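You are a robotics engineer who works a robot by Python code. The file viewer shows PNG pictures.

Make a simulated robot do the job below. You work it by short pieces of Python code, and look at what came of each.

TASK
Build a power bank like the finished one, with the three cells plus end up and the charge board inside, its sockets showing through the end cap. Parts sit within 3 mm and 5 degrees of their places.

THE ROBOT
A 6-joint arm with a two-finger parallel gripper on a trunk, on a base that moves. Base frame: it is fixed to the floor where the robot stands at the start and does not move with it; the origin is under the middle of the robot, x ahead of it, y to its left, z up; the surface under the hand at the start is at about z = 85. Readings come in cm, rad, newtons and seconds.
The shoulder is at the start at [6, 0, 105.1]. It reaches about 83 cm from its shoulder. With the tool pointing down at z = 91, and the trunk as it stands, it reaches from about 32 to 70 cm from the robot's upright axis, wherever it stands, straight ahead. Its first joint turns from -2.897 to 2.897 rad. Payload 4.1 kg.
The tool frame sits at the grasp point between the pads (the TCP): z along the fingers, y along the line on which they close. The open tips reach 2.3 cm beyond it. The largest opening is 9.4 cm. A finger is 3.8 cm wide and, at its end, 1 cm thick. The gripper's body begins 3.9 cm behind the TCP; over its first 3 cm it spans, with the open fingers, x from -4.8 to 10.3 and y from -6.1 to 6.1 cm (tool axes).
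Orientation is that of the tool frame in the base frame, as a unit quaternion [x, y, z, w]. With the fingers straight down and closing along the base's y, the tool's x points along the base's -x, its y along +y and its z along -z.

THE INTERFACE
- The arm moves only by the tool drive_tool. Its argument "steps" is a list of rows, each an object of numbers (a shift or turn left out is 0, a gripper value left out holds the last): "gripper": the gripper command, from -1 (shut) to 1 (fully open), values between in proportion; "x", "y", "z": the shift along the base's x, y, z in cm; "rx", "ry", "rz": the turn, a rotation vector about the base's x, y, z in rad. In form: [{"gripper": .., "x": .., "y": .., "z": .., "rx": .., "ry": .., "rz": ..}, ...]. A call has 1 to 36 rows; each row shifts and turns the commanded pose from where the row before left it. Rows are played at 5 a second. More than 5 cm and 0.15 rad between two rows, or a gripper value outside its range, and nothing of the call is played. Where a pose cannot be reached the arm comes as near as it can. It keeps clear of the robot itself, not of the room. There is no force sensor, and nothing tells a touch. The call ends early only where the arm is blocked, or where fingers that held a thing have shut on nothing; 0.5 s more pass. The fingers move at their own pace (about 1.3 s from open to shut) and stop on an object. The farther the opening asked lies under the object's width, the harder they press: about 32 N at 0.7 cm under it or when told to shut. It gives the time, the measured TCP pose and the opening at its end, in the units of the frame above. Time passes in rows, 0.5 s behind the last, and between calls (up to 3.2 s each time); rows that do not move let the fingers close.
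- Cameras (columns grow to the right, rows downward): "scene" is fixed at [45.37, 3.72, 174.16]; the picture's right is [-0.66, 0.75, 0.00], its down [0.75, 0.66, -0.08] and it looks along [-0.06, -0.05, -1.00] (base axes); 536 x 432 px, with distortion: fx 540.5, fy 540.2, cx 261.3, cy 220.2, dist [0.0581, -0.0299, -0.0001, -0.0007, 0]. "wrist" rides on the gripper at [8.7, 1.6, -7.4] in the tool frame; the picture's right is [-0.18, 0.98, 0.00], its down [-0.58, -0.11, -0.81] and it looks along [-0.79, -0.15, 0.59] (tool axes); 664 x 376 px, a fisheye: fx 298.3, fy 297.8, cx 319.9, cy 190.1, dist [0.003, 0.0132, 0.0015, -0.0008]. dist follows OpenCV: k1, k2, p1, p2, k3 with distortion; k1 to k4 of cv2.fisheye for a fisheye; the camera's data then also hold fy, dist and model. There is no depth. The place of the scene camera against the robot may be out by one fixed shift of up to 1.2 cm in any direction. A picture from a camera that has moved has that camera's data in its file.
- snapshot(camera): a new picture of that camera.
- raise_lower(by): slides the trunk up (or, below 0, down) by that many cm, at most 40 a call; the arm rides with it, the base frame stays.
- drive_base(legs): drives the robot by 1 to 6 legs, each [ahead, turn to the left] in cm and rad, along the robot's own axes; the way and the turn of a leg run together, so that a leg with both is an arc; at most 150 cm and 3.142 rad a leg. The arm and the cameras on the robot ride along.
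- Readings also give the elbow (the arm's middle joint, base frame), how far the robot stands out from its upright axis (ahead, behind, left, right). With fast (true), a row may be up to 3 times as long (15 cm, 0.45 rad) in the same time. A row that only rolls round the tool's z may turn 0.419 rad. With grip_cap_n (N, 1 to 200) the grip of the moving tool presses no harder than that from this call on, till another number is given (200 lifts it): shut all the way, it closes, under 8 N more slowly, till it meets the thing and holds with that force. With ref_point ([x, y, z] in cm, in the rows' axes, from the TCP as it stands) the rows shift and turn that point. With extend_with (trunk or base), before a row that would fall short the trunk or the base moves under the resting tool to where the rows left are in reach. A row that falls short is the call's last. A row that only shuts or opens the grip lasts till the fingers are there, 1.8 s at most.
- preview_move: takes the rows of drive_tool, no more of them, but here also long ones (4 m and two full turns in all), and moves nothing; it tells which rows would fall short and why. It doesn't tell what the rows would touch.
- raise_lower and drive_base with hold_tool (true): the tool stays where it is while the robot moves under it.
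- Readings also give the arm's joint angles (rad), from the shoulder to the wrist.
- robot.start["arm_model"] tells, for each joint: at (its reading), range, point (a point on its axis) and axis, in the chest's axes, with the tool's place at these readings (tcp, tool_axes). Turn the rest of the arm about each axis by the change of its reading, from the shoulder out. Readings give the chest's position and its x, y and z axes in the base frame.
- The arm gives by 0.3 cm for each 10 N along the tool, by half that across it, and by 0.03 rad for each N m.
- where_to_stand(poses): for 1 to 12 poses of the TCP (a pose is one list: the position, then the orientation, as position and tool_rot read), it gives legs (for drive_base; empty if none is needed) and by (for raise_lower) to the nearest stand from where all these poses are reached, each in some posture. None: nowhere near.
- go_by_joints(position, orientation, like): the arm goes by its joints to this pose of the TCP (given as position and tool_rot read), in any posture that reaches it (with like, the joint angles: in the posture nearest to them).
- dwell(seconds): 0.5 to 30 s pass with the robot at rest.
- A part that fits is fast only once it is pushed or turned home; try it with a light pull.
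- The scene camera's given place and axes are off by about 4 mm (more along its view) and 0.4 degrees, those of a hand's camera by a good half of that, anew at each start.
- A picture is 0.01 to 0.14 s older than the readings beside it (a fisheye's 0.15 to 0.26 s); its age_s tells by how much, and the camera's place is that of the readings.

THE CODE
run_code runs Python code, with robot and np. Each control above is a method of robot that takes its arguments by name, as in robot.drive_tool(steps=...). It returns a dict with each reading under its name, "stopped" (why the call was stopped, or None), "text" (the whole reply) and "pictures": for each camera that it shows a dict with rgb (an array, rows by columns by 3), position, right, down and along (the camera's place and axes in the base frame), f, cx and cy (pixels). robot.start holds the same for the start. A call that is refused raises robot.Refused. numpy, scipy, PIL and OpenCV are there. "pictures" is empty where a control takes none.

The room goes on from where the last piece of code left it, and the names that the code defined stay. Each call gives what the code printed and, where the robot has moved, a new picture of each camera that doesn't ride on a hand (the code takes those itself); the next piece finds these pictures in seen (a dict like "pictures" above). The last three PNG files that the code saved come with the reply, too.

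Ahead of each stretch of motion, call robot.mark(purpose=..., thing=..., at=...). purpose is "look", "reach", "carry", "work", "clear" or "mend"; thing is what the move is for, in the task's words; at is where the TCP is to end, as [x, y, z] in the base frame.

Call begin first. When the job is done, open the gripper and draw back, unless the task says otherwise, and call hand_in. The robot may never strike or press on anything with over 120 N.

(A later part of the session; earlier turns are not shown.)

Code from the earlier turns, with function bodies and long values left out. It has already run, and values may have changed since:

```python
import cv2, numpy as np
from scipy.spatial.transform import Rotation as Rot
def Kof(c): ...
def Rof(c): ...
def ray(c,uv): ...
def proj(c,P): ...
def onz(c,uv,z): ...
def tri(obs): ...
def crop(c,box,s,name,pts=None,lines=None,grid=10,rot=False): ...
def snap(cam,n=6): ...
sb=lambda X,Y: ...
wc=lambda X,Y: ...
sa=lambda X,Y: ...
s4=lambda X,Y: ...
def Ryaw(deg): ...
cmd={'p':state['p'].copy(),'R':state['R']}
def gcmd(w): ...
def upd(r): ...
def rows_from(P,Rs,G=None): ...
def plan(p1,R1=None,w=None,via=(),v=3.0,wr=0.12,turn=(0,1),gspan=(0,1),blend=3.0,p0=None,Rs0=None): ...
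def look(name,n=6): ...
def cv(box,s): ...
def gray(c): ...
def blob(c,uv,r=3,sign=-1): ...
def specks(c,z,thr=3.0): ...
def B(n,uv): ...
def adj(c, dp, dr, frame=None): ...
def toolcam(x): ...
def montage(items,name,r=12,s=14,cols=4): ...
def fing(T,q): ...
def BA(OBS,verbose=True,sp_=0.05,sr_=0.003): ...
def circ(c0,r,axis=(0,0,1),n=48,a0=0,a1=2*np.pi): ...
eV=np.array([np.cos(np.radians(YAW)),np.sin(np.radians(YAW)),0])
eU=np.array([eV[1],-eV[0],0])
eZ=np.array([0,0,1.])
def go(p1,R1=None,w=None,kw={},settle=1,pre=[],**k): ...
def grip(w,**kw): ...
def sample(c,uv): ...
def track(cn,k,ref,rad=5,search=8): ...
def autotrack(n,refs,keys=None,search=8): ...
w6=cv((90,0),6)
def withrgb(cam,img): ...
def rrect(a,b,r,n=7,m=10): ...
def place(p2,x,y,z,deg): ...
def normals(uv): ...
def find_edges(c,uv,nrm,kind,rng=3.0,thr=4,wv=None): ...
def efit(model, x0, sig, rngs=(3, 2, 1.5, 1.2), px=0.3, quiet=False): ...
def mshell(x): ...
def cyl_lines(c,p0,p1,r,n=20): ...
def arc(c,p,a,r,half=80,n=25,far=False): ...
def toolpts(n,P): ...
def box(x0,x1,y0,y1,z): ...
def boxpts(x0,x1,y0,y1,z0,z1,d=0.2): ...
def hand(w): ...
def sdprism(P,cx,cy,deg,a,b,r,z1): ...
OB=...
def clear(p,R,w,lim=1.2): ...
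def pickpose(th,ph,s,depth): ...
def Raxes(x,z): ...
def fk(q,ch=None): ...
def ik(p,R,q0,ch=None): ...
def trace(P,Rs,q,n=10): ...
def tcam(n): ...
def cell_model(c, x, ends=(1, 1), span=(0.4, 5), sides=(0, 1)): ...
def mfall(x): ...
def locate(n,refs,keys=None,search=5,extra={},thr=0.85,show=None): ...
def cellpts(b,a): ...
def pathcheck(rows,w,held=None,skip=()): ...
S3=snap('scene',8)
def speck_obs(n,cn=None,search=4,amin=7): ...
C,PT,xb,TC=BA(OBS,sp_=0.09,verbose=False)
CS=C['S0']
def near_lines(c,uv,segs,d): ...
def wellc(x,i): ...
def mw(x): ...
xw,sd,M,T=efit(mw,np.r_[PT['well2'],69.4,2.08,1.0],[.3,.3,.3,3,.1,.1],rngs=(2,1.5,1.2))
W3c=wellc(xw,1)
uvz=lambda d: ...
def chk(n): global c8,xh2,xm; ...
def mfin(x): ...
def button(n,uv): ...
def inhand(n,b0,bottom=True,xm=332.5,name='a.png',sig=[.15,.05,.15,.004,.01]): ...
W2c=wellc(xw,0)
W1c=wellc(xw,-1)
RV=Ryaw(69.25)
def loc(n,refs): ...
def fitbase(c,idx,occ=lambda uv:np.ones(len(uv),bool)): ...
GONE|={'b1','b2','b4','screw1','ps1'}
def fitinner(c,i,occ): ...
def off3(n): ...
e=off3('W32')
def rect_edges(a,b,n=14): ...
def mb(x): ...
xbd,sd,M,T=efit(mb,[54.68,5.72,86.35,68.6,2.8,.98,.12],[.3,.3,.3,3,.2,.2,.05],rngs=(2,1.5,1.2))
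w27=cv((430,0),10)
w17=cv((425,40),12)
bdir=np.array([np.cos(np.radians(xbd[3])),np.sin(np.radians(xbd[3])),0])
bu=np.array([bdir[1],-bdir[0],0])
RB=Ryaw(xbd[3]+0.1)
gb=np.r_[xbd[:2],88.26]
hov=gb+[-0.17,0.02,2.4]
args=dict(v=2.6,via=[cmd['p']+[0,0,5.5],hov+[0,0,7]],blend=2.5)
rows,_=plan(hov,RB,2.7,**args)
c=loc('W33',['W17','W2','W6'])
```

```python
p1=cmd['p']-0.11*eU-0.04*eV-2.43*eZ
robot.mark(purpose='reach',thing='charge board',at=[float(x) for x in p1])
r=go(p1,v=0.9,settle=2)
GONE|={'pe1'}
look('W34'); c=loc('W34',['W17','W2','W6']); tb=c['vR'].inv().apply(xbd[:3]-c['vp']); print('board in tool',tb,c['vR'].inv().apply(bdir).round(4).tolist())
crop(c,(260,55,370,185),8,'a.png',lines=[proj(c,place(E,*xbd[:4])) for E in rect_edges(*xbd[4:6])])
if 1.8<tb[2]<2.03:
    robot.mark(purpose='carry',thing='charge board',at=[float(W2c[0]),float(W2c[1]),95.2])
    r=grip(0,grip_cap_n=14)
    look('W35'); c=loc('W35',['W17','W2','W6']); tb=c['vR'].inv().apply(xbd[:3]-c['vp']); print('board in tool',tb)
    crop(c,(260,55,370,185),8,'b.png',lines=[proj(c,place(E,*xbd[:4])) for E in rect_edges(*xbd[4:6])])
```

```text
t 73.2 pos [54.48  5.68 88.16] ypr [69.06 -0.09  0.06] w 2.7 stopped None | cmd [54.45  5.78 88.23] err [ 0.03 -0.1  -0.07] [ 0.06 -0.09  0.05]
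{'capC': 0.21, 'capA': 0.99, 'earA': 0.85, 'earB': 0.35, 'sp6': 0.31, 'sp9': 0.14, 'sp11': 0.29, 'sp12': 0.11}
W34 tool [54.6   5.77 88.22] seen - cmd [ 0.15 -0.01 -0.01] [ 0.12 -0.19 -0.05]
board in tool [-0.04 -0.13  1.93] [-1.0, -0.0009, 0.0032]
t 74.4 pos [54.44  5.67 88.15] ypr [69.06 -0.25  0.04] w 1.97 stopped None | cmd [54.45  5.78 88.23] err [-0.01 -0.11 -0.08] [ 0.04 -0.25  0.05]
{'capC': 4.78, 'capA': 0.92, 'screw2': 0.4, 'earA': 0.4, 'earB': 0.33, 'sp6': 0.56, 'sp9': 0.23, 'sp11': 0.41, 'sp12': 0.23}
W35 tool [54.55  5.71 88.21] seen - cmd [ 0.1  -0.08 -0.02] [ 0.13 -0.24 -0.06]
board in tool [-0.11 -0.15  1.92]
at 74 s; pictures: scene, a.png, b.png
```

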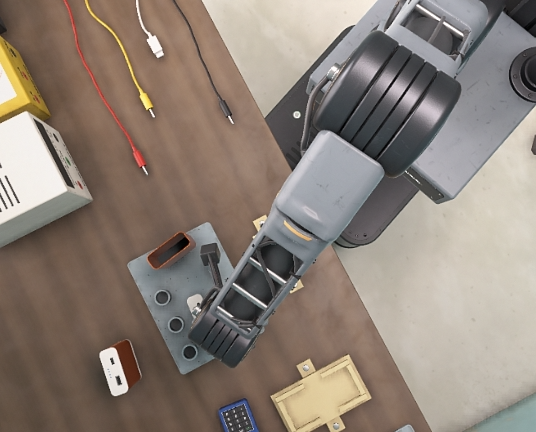

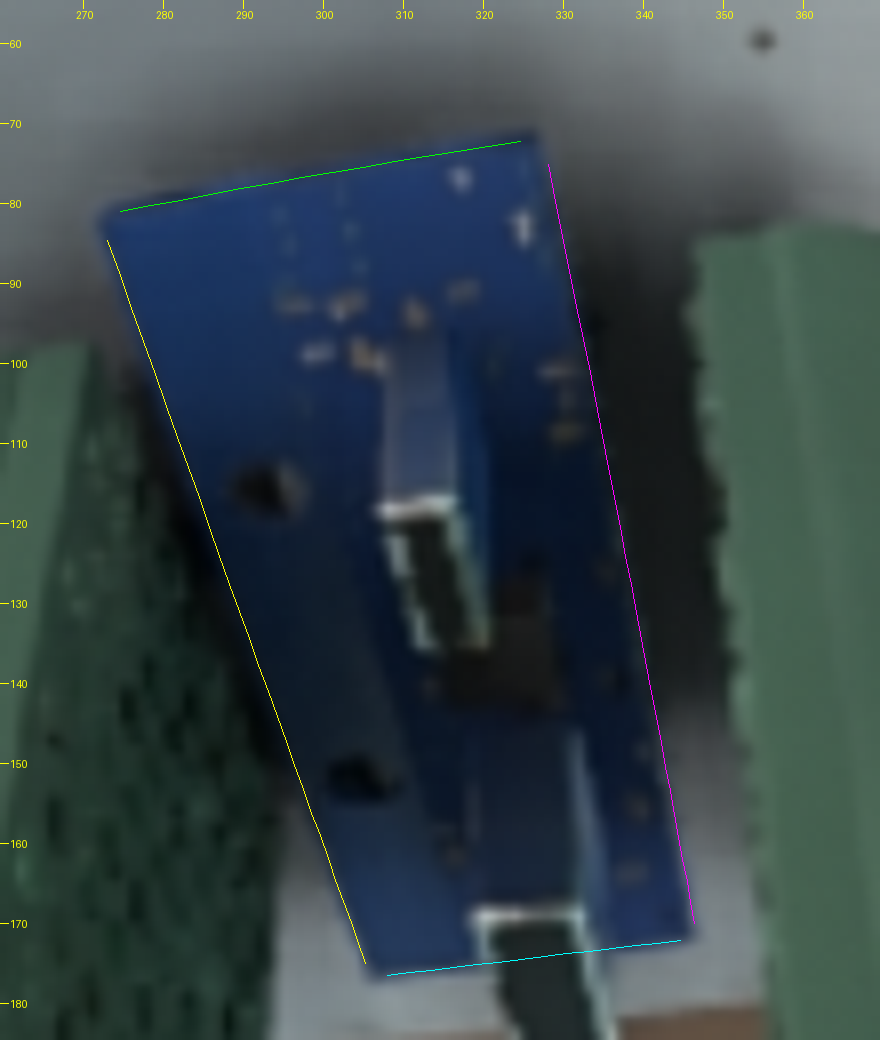

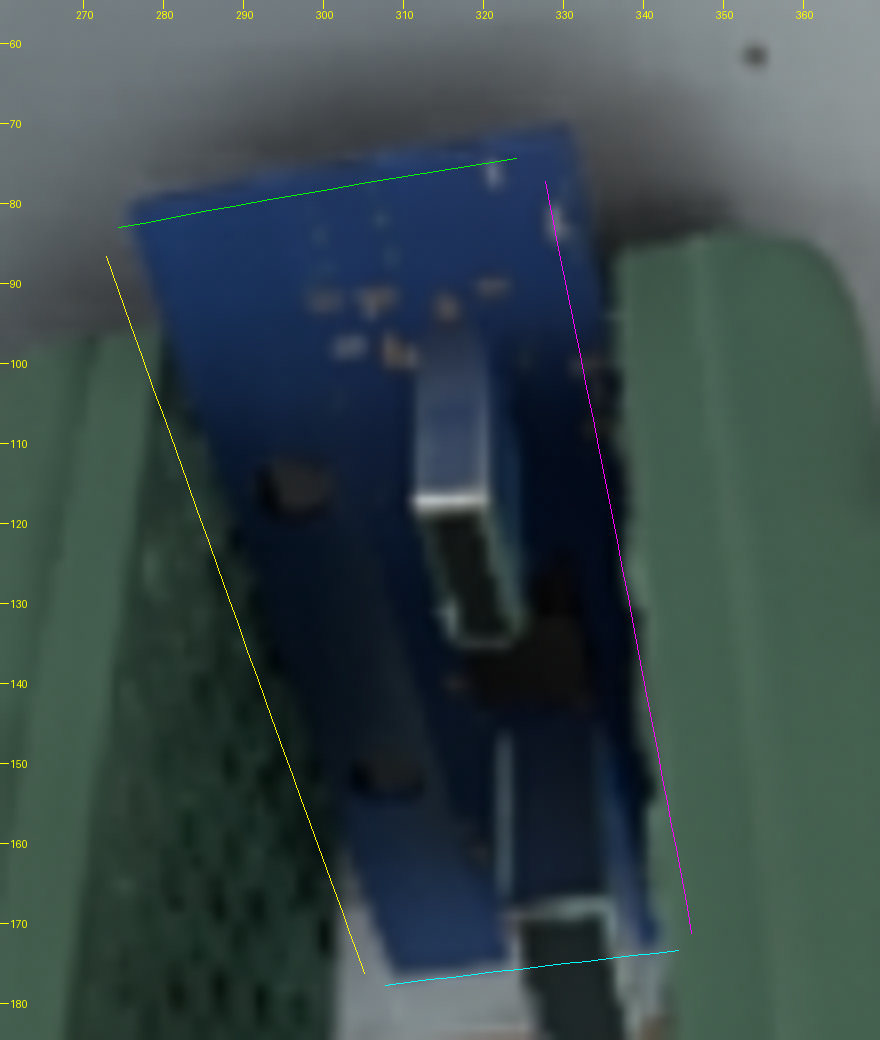

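```python
Bc=W2c-0.04*eU+0.04*eV
tg=np.r_[Bc[:2],96.75]-0.04*eV-[0.17,-0.08,0]
robot.mark(purpose='carry',thing='charge board',at=[float(tg[0]),float(tg[1]),95.2])
pre=[dict(z=z) for z in(0.3,0.6)]; p0=cmd['p']+[0,0,0.9]
args=dict(p0=p0,v=2.0,via=[[p0[0],p0[1],98.6],tg+[0,0,1.8]],blend=4)
rows,_=plan(tg,RV,**args); print(pathcheck(pre+rows,2.0,boxpts(-2.8,2.8,-1,1,1.9,2.1)))
r=go(tg,RV,settle=3,pre=pre,**args)
look('W36',10); c=loc('W36',['W6','W7','W2'])
crop(c,(0,0,664,376),2,'a.png',grid=50); crop(c,(260,0,370,185),7,'b.png')
```

```text
{'fing/tray': (0.55, 0), 'fing/cap': (1.21, 0), 'fing/table': (0.98, 0), 'held/tray': (0.75, 0), 'held/table': (1.18, 0), 'fing/post2': (0.4, 14), 'fing/post1': (0.41, 14), 'held/post1': (0.6, 14), 'held/post2': (0.6, 14), 'fing/c3': (1.35, 14), 'fing/c2': (1.35, 14), 'fing/c1': (1.35, 14)}
t 78.1 pos [42.35  4.58 96.65] ypr [69.06 -0.25  0.04] w 1.97 stopped None | cmd [42.3   4.65 96.75] err [ 0.05 -0.07 -0.1 ] [ 0.04 -0.25 -0.19]
{'capC': 0.11, 'capA': 0.58, 'pe2': 0.21, 'sp2': 0.11, 'sp3': 0.22, 'sp5': 0.2, 'sp7': 0.28, 'sp11': 0.17}
W36 tool [42.42  4.52 96.69] seen - cmd [ 0.12 -0.13 -0.06] [ 0.07 -0.37 -0.28]
at 78 s; pictures: scene, a.png, b.png
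```

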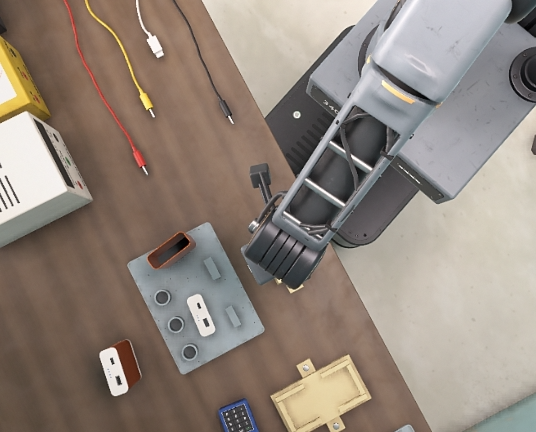

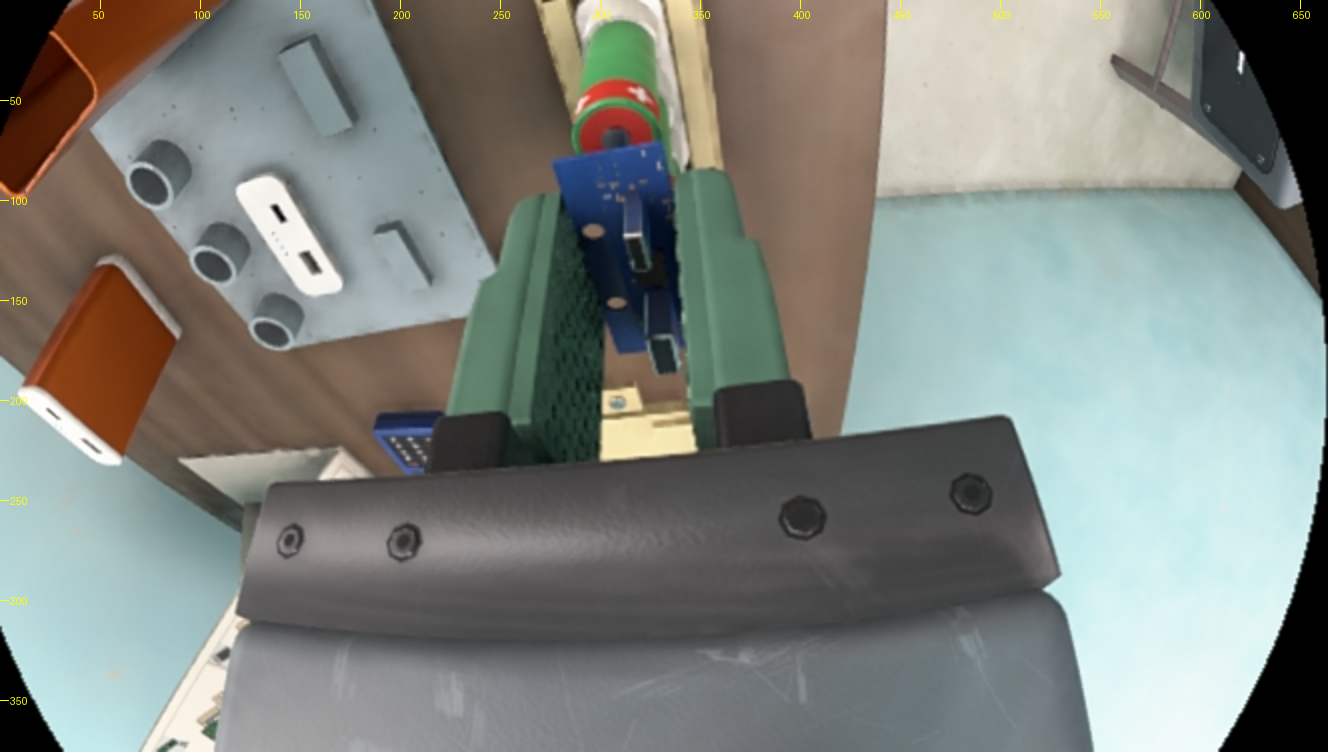

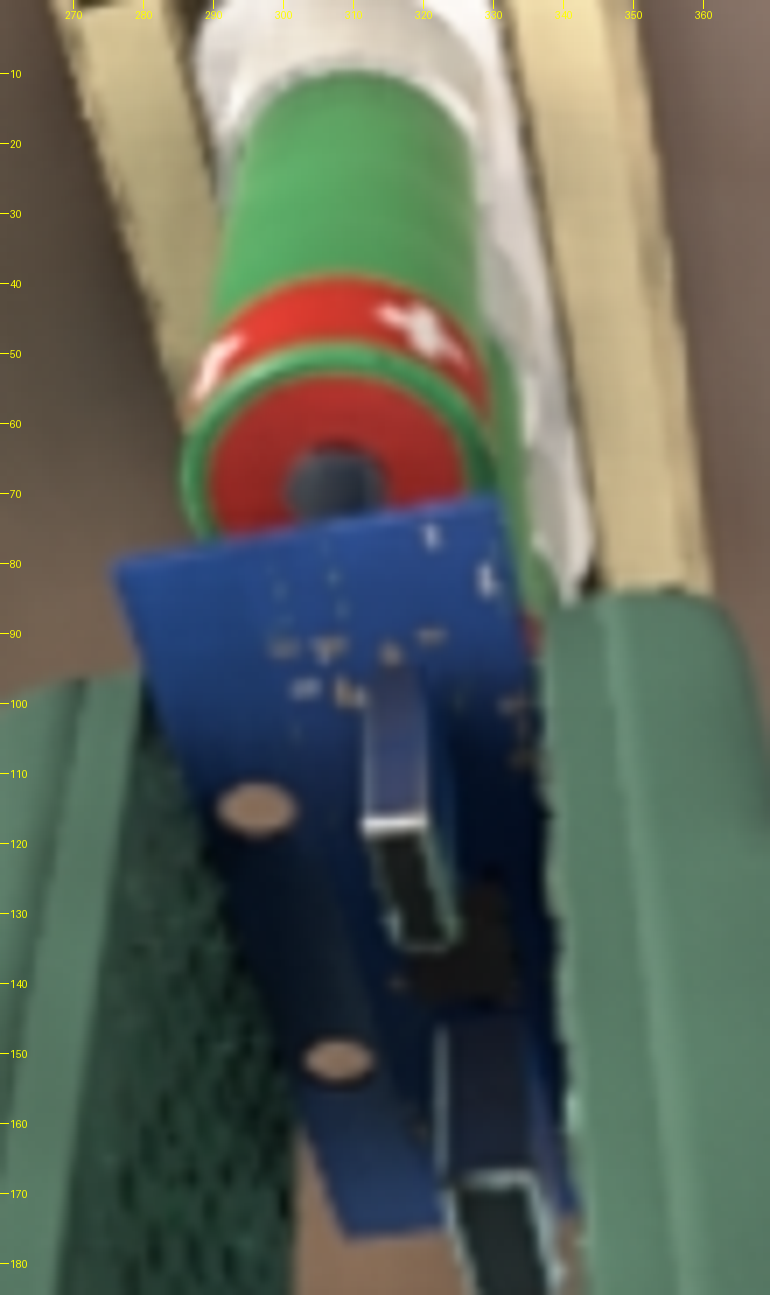

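```python
w36=cv((260,0),7)
Ht=onz(TC,[w36(257,809),w36(338,1060)],1.96); print('holes in tool',Ht)
def baseshift(cc,x0=(-.04,.04)):
    m=fitinner(cc,-1,lambda uv:np.ones(len(uv),bool))
    def mm(x):
        M=m([x[0],x[1],.935,1.67,1.07]); M[0]['kind']='edge'; return M
    x,sd,M,T=efit(mm,x0,[.2,.2],rngs=(2,1.5,1.2)); print('base',x.round(3).tolist()); return x[0]*eU+x[1]*eV,M
c=C['W36']; d,M=baseshift(c)
bv=np.array([np.cos(np.radians(xw[3])),np.sin(np.radians(xw[3])),0]); bu=np.array([bv[1],-bv[0],0])
PO=[W2c+d+0.633*bu+s*1.045*bv+[0,0,5.75] for s in(-1,1)]
for h,p in zip(Ht,PO): print('hole-post',uvz(c['vR'].apply(h)+c['vp']-p))
montage([(C[n],proj(C[n],p)[0],n) for n in('W21','W22','W23','W24','W30','W31') for p in PO],'a.png',r=12,s=12)
print('cell1 top',uvz(onz(c,[w36(336,484)],93.07)[0]-W1c-d))
```

```text
holes in tool [[ 1.01 -0.65  1.96]
 [-1.09 -0.65  1.96]]
n/med [(25, 0.09), (8, 0.08)]
base [-0.015, 0.047]
hole-post [-0.027, -0.075, 0.694]
hole-post [-0.024, -0.07, 0.701]
cell1 top [-0.024, -0.049, 4.787]
at 78 s; pictures: a.png
```

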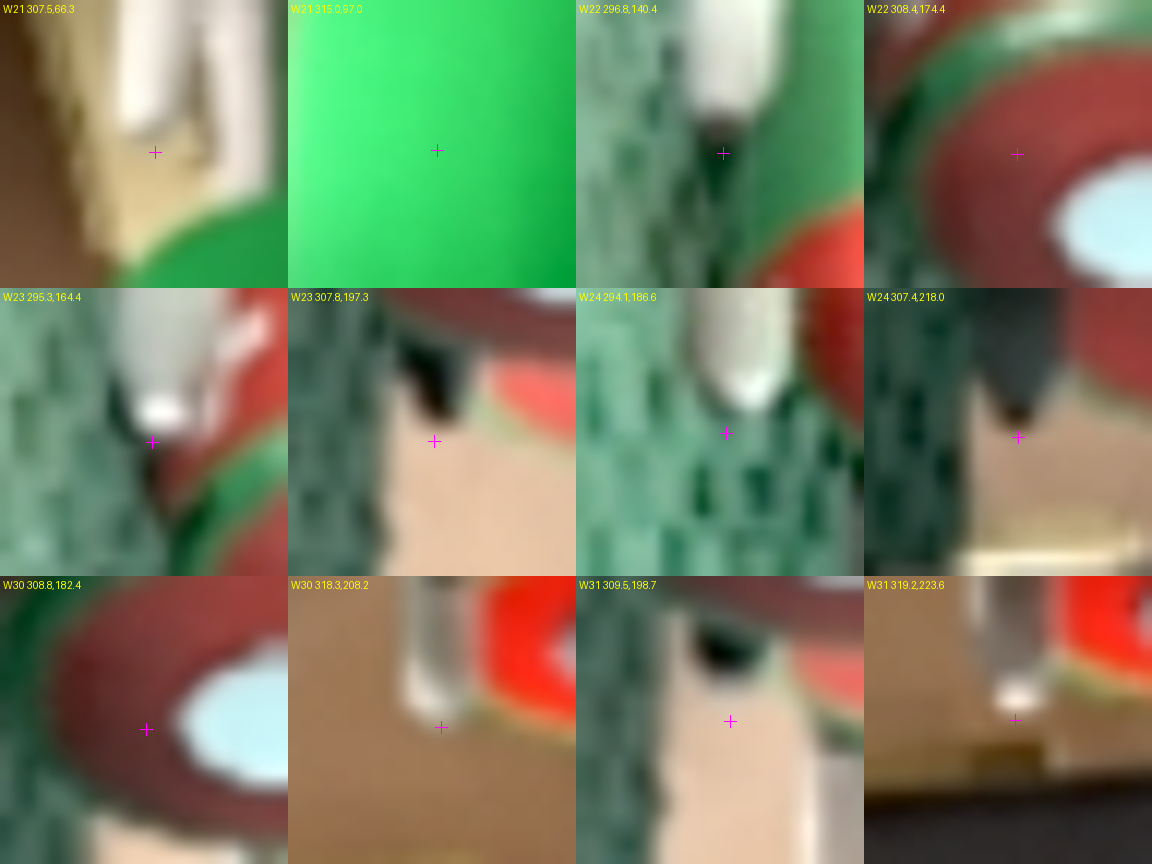

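```python
p1=cmd['p']+0.02*eU+0.05*eV
r=go(p1-0.95*eZ,via=[p1-0.15*eZ],blend=0.1,v=0.35,settle=2)
def chkb(n):
    look(n,8); c=loc(n,['W6','W7','W2']); d,M=baseshift(c)
    PO=[W2c+d+0.633*bu+s*1.045*bv+[0,0,5.66] for s in(-1,1)]
    for h,p in zip(Ht,PO): print('hole-post',uvz(c['vR'].apply(h)+c['vp']-p),'z',(c['vR'].apply(h)+c['vp'])[2].round(2))
    c2=dict(c); c2['rgb']=255*(c['rgb']/255)**0.7
    crop(c2,(260,30,370,190),8,'a.png',pts=proj(TC,Ht))
chkb('W37')
```

```text
t 79.6 pos [42.41  4.58 95.67] ypr [69.06 -0.09  0.06] w 1.97 stopped None | cmd [42.34  4.69 95.8 ] err [ 0.07 -0.11 -0.13] [ 0.07 -0.09 -0.19]
{'capC': 0.31, 'capA': 0.38, 'pe2': 0.18, 'sp2': 0.05, 'sp3': 0.18, 'sp5': 0.08, 'sp7': 0.13, 'sp11': 0.25, 'sp12': 0.26}
W37 tool [42.51  4.6  95.78] seen - cmd [ 0.18 -0.1  -0.02] [ 0.04 -0.21 -0.25]
n/med [(25, 0.04), (17, 0.09)]
base [-0.03, 0.055]
hole-post [0.045, 0.02, -0.123] z 93.82
hole-post [0.047, 0.025, -0.119] z 93.82
at 80 s; pictures: scene, a.png
```

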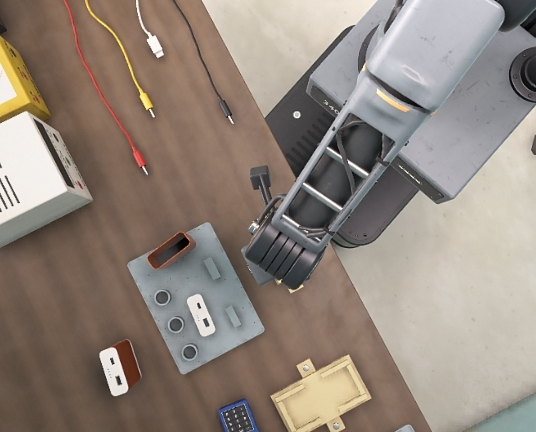

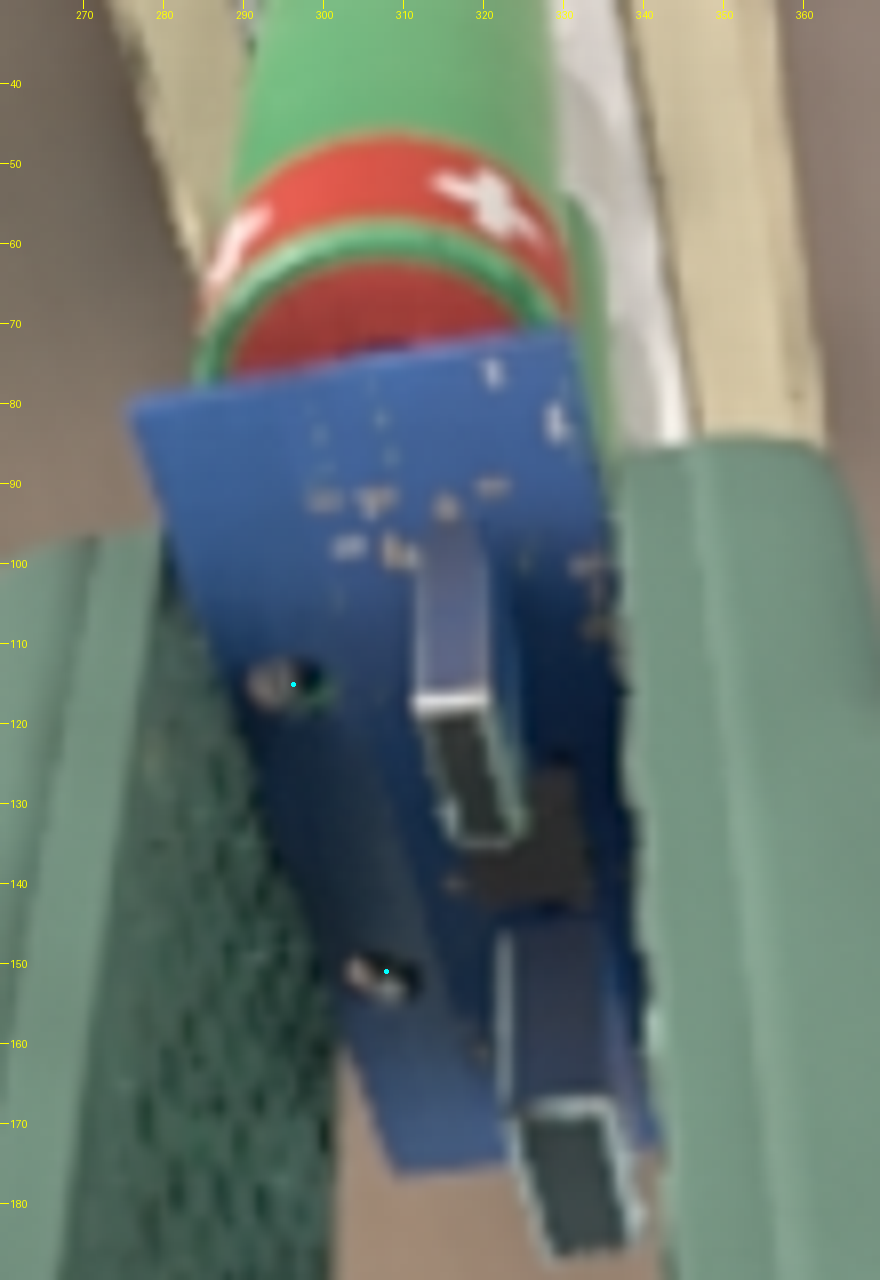

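```python
robot.mark(purpose='work',thing='charge board',at=[float(x) for x in cmd['p']-0.7*eZ])
r=go(cmd['p']-0.05*eU-0.02*eV-0.85*eZ,v=0.3,settle=2)
chkb('W38')
```

```text
t 81.1 pos [42.38  4.63 95.04] ypr [69.06 -0.25  0.04] w 1.97 stopped None | cmd [42.28  4.69 94.95] err [ 0.1  -0.06  0.09] [ 0.04 -0.25 -0.19]
{'capC': 0.21, 'capA': 0.17, 'pe2': 0.07, 'sp2': 0.11, 'sp3': 0.13, 'sp5': 0.1, 'sp7': 0.08, 'sp11': 0.19}
W38 tool [42.43  4.64 95.06] seen - cmd [ 0.14 -0.05  0.11] [-0.01 -0.41 -0.21]
n/med [(25, 0.07), (25, 0.08)]
base [-0.037, 0.041]
hole-post [-0.037, 0.043, -0.838] z 93.1
hole-post [-0.036, 0.049, -0.833] z 93.11
at 81 s; pictures: scene, a.png
```

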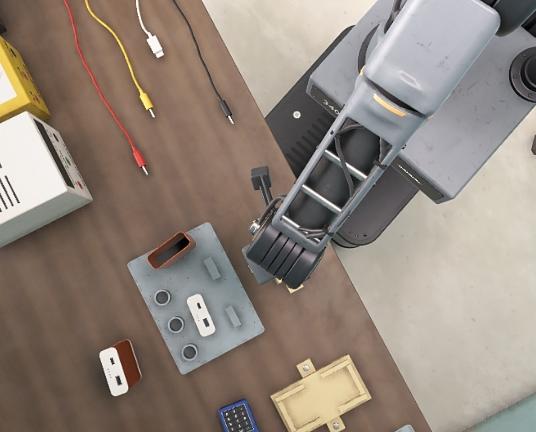

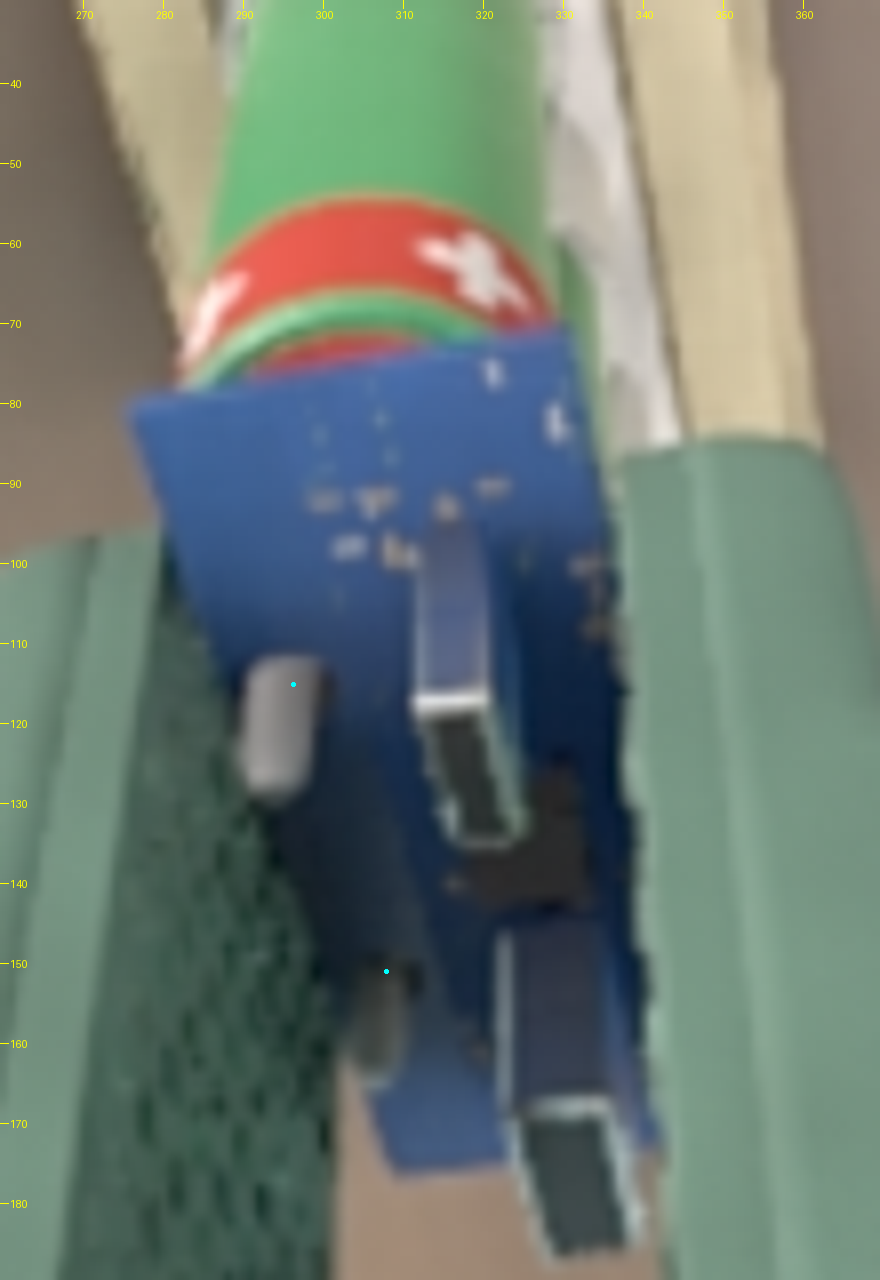

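```python
OB['board']=(*Bc[:2],69.25,2.8,1.0,0,93.2); OB['sock']=(*(Bc-0.25*eU)[:2],69.25,2.05,0.3,0,94.6)
sy=-10.93; sdir=np.array([np.cos(np.radians(sy)),np.sin(np.radians(sy)),0]); RS=Ryaw(sy)
gs=np.array([53.1,-8.0,91.55])-0.5*sdir; hov=np.r_[gs[:2]-[0.17,0],96.3]
args=dict(v=2.4,wr=0.13,turn=(0.14,0.92),via=[cmd['p']+[0,0,4.5],hov+[0,0,3]],blend=2.2)
rows,_=plan(hov,RS,3.6,**args); print(len(rows),pathcheck(rows,3.0))
robot.mark(purpose='clear',thing='charge board',at=[float(x) for x in cmd['p']+4*eZ])
r=grip(3.0,grip_cap_n=200)
robot.mark(purpose='reach',thing='shell',at=[float(x) for x in gs])
r=go(hov,RS,3.6,settle=3,**args)
look('W39',8); c=loc('W39',['W0','W1','W7'])
S5=withrgb(CS,snap('scene',8))
crop(c,(0,0,664,376),2,'a.png',grid=50); crop(S5,(245,210,315,300),11,'b.png')
```

```text
16 {'fing/post1': (0.55, 0), 'fing/post2': (0.52, 0), 'fing/c3': (0.33, 0), 'fing/c2': (0.32, 0), 'fing/c1': (0.35, 0), 'fing/board': (0.28, 0), 'fing/sock': (1.17, 1), 'fing/shell': (0.73, 15)}
t 82.0 pos [42.26  4.69 94.91] ypr [69.06 -0.25  0.04] w 2.95 stopped None | cmd [42.28  4.69 94.95] err [-0.02 -0.   -0.04] [ 0.04 -0.25 -0.19]
t 85.9 pos [52.6  -7.88 96.31] ypr [-10.78   0.04  -0.46] w 3.57 stopped None | cmd [52.44 -7.91 96.3 ] err [0.16 0.03 0.01] [-0.46  0.04  0.15]
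{'capC': 1.15, 'capA': 1.74, 'sp5': 0.08, 'sp7': 0.14, 'sp9': 0.38}
W39 tool [52.64 -7.96 96.32] seen - cmd [ 0.2  -0.06  0.02] [-0.35  0.11  0.04]
at 86 s; pictures: scene, a.png, b.png
```

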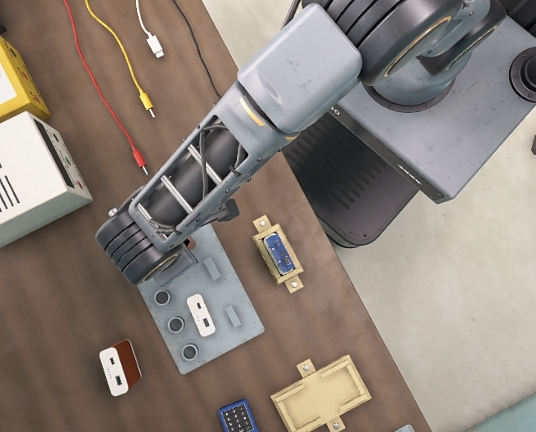

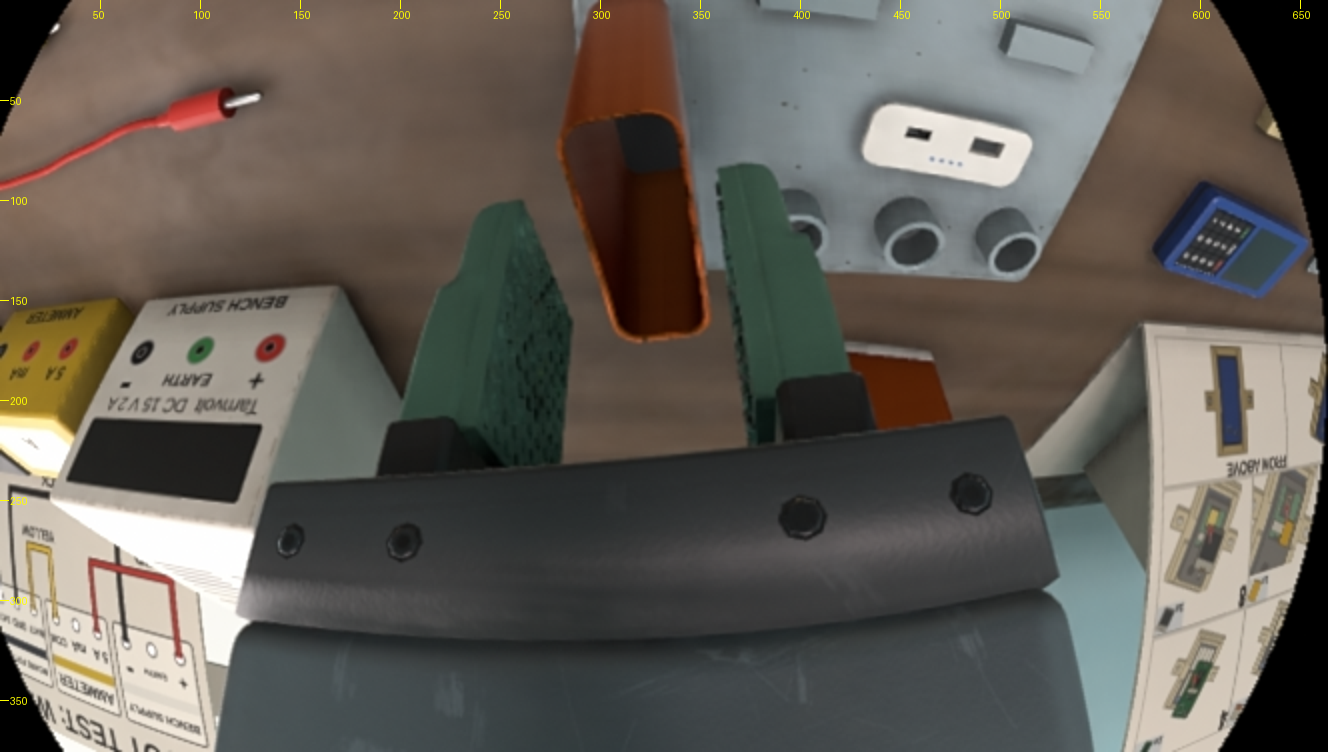

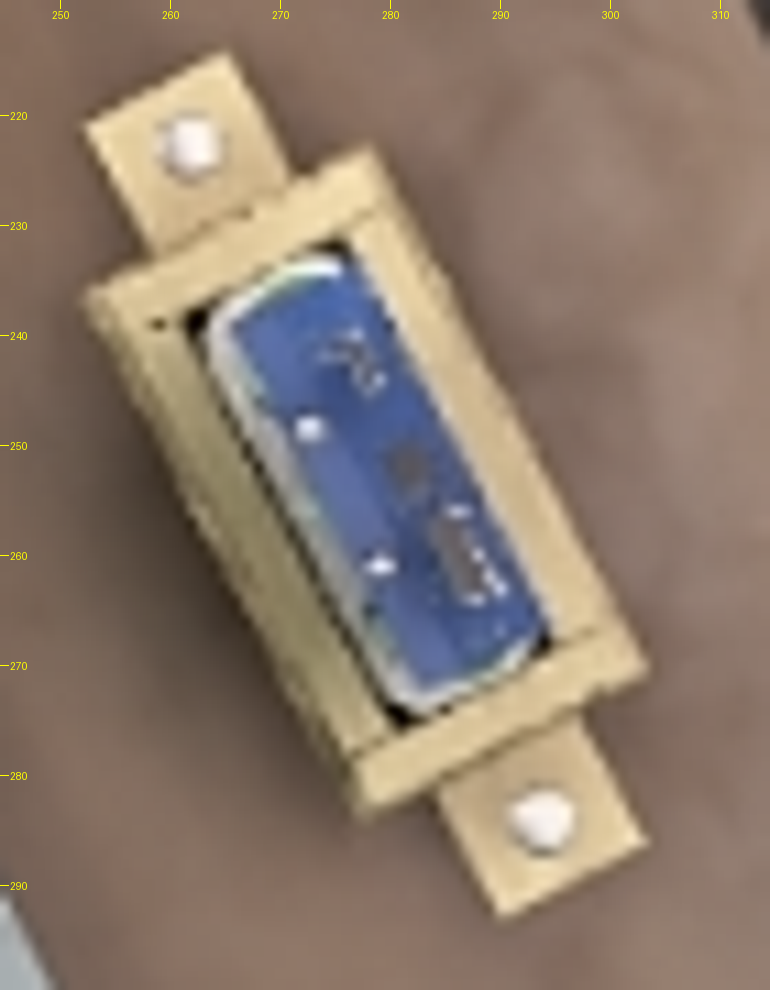

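```python
def mrim(x):
    a,b,r,z,t=x[:5]; M=[]
    for n in('W3','W1','S0'):
        cc=C[n]
        if n=='W3':
            M+=[dict(c=cc,uv=proj(cc,place(rrect(a+s*t,b+s*t,r+s*t),x[5],x[6],z,x[7])),kind='edge') for s in(0,-1)]
        else: M+=[dict(c=cc,uv=proj(cc,place(rrect(a-t/2,b-t/2,r-t/2),x[5],x[6],z,x[7])),kind='ridge',wv=[1,0,-1],thr=2)]
    return M
xr,sd,M,T=efit(mrim,[3.34,1.25,.76,93.26,.12,53.15,-7.24,-22.3],[.3]*4+[.05,.3,.3,3],rngs=(3,2,2,1.5)); print(xr.round(3).tolist(),sd)
crop(C['W3'],(355,0,615,100),5,'a.png',lines=[m['uv'] for m in M[:2]])
c=C['W39']
def m39(x):
    t=xr[4]; return [dict(c=cc,uv=proj(cc,place(rrect(xr[0]-t/2,xr[1]-t/2,xr[2]-t/2),x[0],x[1],x[2],x[3])),kind='ridge',wv=[1,0,-1],thr=2) for cc in(c,withrgb(CS,S3))]
x39,sd,M,T=efit(m39,[53.08,-8.02,xr[3],-10.9],[.3,.3,.05,3],rngs=(4,3,2,1.5)); print(x39,sd)
print('shell top in tool',c['vR'].inv().apply(x39[:3]-c['vp']),'yaw',np.degrees(np.arctan2(*(-c['vR'].inv().apply([np.cos(np.radians(x39[3])),np.sin(np.radians(x39[3])),0]))[1::-1])))
crop(c,(265,0,375,185),7,'b.png',lines=[M[0]['uv']])
def mb5(x): return [dict(c=S5,uv=proj(S5,place(E,x[0],x[1],93.15,x[2])),kind='edge') for E in rect_edges(x[3],x[4])]
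def mb5(x): return [dict(c=S5,uv=proj(S5,place(E,x[0],x[1],93.15,x[2])),kind=1,wv=[-1,0,1]) for E in rect_edges(x[3],x[4])]
x5,sd,M,T=efit(mb5,[Bc[0],Bc[1],69.25,2.8,1.0],[.3,.3,3,.1,.1],rngs=(2,1.5,1.2)); print(x5,uvz(np.r_[x5[:2],0]-np.r_[W2c[:2],0]))
for uv in[(272.6,248.4),(279,260.9)]: print(uvz(onz(S5,[blob(S5,uv,2,1)[0]],93.8)[0]-W2c))
```

```text
n/med [(67, 0.41), (84, 0.2), (105, 0.09), (108, 0.14)]
[3.295, 1.229, 0.618, 93.184, 0.102, 53.174, -7.206, -22.739] [0.   0.   0.01 0.01 0.   0.   0.   0.04]
n/med [(106, 0.13), (108, 0.17)]
[ 53.03  -7.96  93.31 -11.46] [0.01 0.   0.01 0.06]
shell top in tool [-0.39  0.09  3.01] yaw 0.5623989974640439
n/med [(14, 0.05), (28, 0.07), (14, 0.1), (28, 0.16)]
[42.5   4.68 69.27  2.86  1.01] [-0.052, 0.11, 0.0]
[0.618, -0.999, 5.517]
[0.62, 1.076, 5.517]
at 86 s; pictures: a.png, b.png
```

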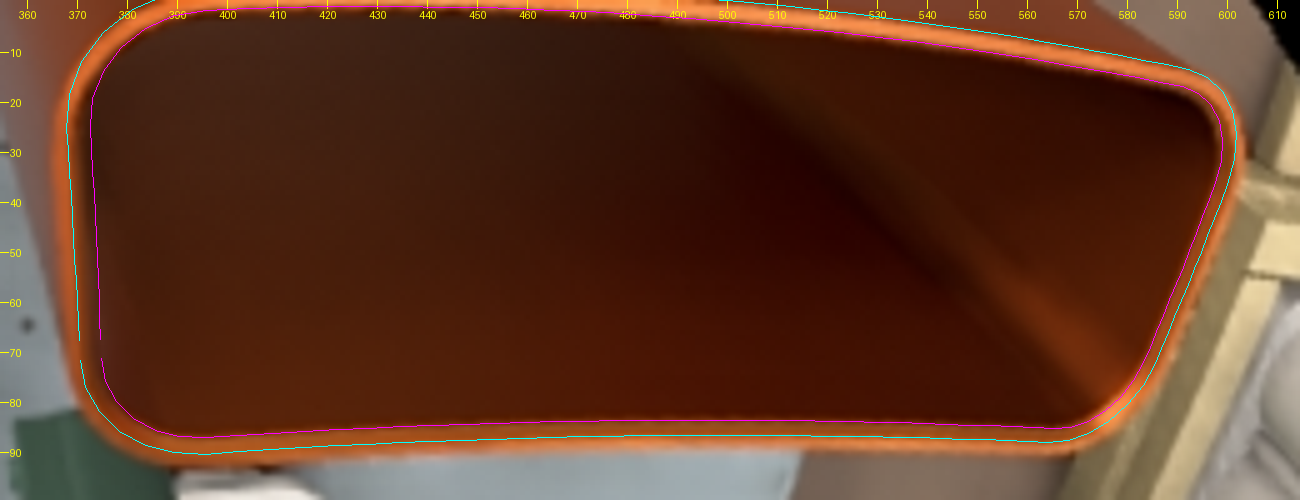

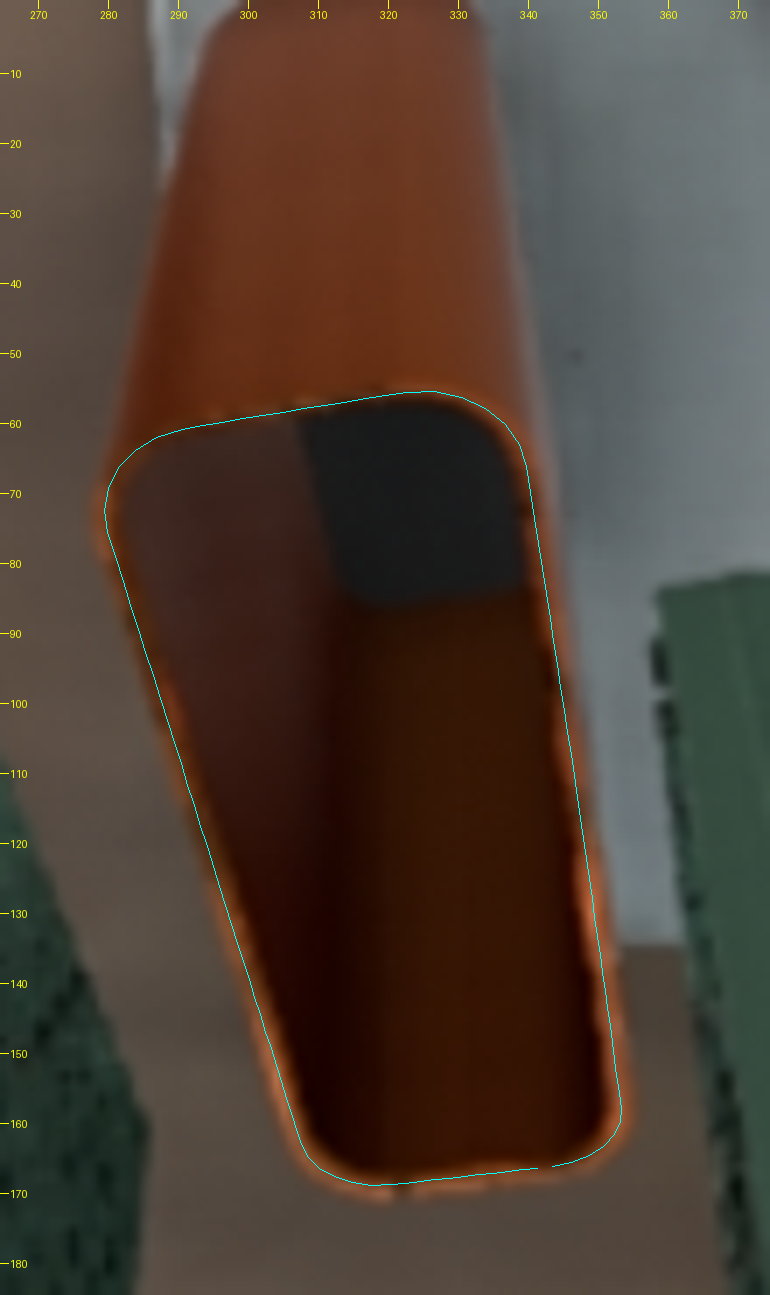

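```python
p1=cmd['p']+RS.apply([0.1,0.08,0])-4.75*eZ
robot.mark(purpose='reach',thing='shell',at=[float(x) for x in p1])
r=go(p1,Rot.from_rotvec(np.radians([0.3,0,0]))*Ryaw(-11.4),3.2,v=1.4,settle=2)
look('W40',8); c=loc('W40',['W39','W0','W1','W7']); ts=c['vR'].inv().apply(x39[:3]-c['vp']); print('shell top in tool',ts)
robot.mark(purpose='carry',thing='shell',at=[float(Bc[0]-.18),float(Bc[1]-.47),92.4])
r=grip(0)
look('W41',8); c=loc('W41',['W39','W0','W1','W7']); print('tilt',c['vR'].inv().apply(eZ).round(4).tolist())
crop(C['W40'],(240,0,400,245),5,'a.png');crop(c,(240,0,400,245),5,'b.png')
```

```text
t 87.6 pos [52.41 -7.72 91.49] ypr [-11.25   0.21   0.25] w 3.27 stopped None | cmd [52.36 -7.81 91.55] err [ 0.05  0.09 -0.06] [-0.05  0.2   0.15]
{'capC': 1.29, 'capA': 1.96, 'sp2': 0.21, 'sp3': 0.06, 'sp5': 0.06, 'sp7': 0.09, 'sp8': 0.22, 'sp9': 0.19}
W40 tool [52.51 -7.8  91.48] seen - cmd [ 0.15  0.   -0.07] [0.01 0.14 0.17]
shell top in tool [-0.54 -0.04 -1.83]
t 88.6 pos [52.41 -7.72 91.48] ypr [-11.25   0.21   0.25] w 2.42 stopped None | cmd [52.36 -7.81 91.55] err [ 0.05  0.09 -0.07] [-0.05  0.2   0.15]
{'capC': 1.35, 'capA': 1.8, 'sp2': 0.19, 'sp3': 0.05, 'sp5': 0.12, 'sp7': 0.1, 'sp8': 0.22, 'sp9': 0.28}
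W41 tool [52.52 -7.8  91.49] seen - cmd [ 0.16  0.01 -0.06] [0.   0.15 0.18]
tilt [0.0036, 0.0047, -1.0]
at 89 s; pictures: scene, a.png, b.png
```

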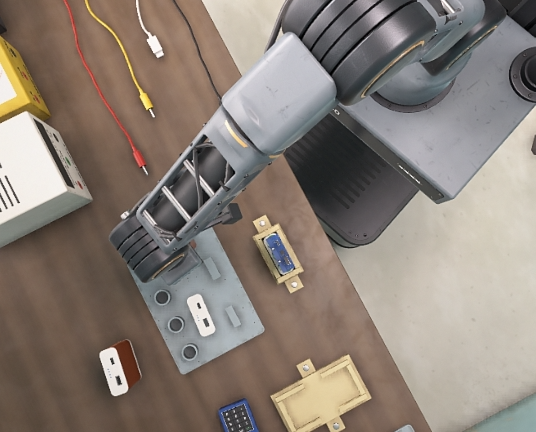

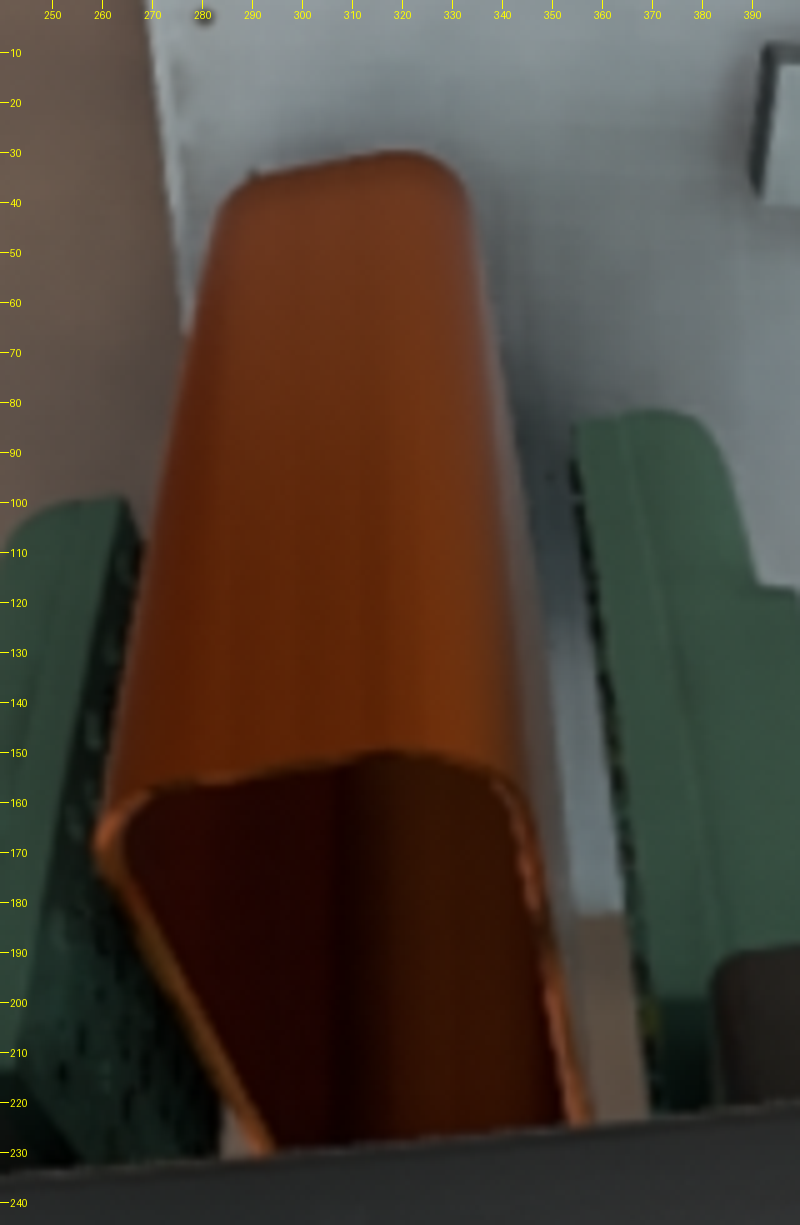

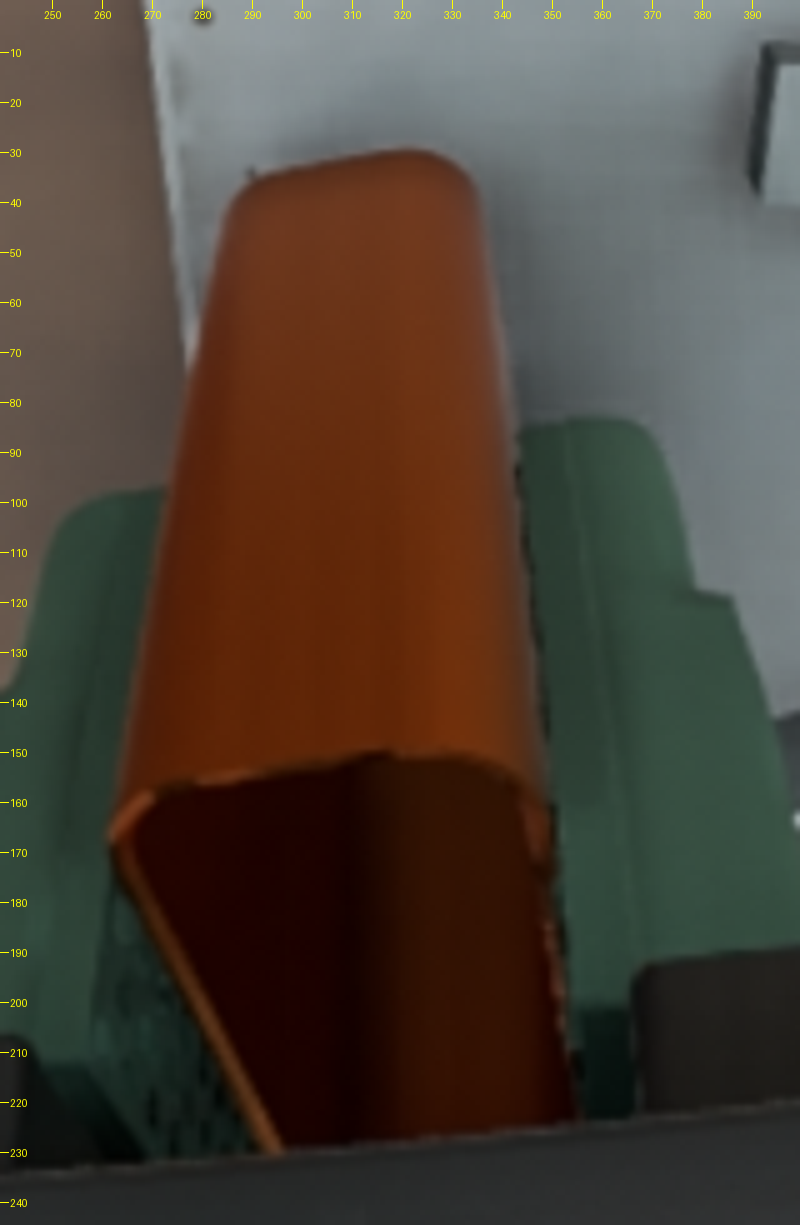

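```python
OB.pop('shell',None)
bs=np.array([-0.58,0.0,5.97])
tg=np.r_[Bc[:2],94.0]-RV.apply(bs)-[0.16,-0.1,0]
pre=[dict(z=z) for z in(0.4,)]; p0=cmd['p']+[0,0,0.4]
args=dict(p0=p0,v=2.0,wr=0.12,turn=(0.1,0.8),via=[[p0[0],p0[1],103.2],np.r_[tg[:2],103.2]],blend=4)
sh2=rrect(3.35,1.28,.7); held=np.vstack([place(sh2,bs[0],0,z,0) for z in np.linspace(-1.8,5.97,20)])
rows,_=plan(tg,RV,**args); print(len(rows),pathcheck(pre+rows,2.5,held))
r=go(tg,RV,settle=3,pre=pre,**args)
look('W42',10); c=loc('W42',['W6','W7','W2'])
crop(c,(0,0,664,376),2,'a.png',grid=50); crop(c,(250,0,380,180),7,'b.png')
```

```text
19 {'held/tray': (0.24, 0), 'held/table': (0.67, 0), 'held/sock': (0.92, 19), 'held/post1': (0.37, 19), 'held/post2': (0.33, 19), 'held/c3': (0.91, 19), 'held/c2': (0.91, 19), 'held/c1': (0.91, 19), 'held/board': (0.8, 19)}
t 93.3 pos [42.35  4.12 99.97] ypr [69.22 -0.09  0.07] w 2.42 stopped None | cmd [42.12  4.17 99.97] err [ 0.23 -0.05  0.  ] [ 0.07 -0.09 -0.03]
{'capC': 0.18, 'capA': 0.15, 'sp2': 0.07, 'sp3': 0.22, 'sp4': 0.11, 'sp5': 0.19, 'sp7': 0.21, 'sp11': 0.16}
W42 tool [42.33  4.12 99.89] seen - cmd [ 0.21 -0.05 -0.08] [-0.05 -0.24  0.09]
at 93 s; pictures: scene, a.png, b.png
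```

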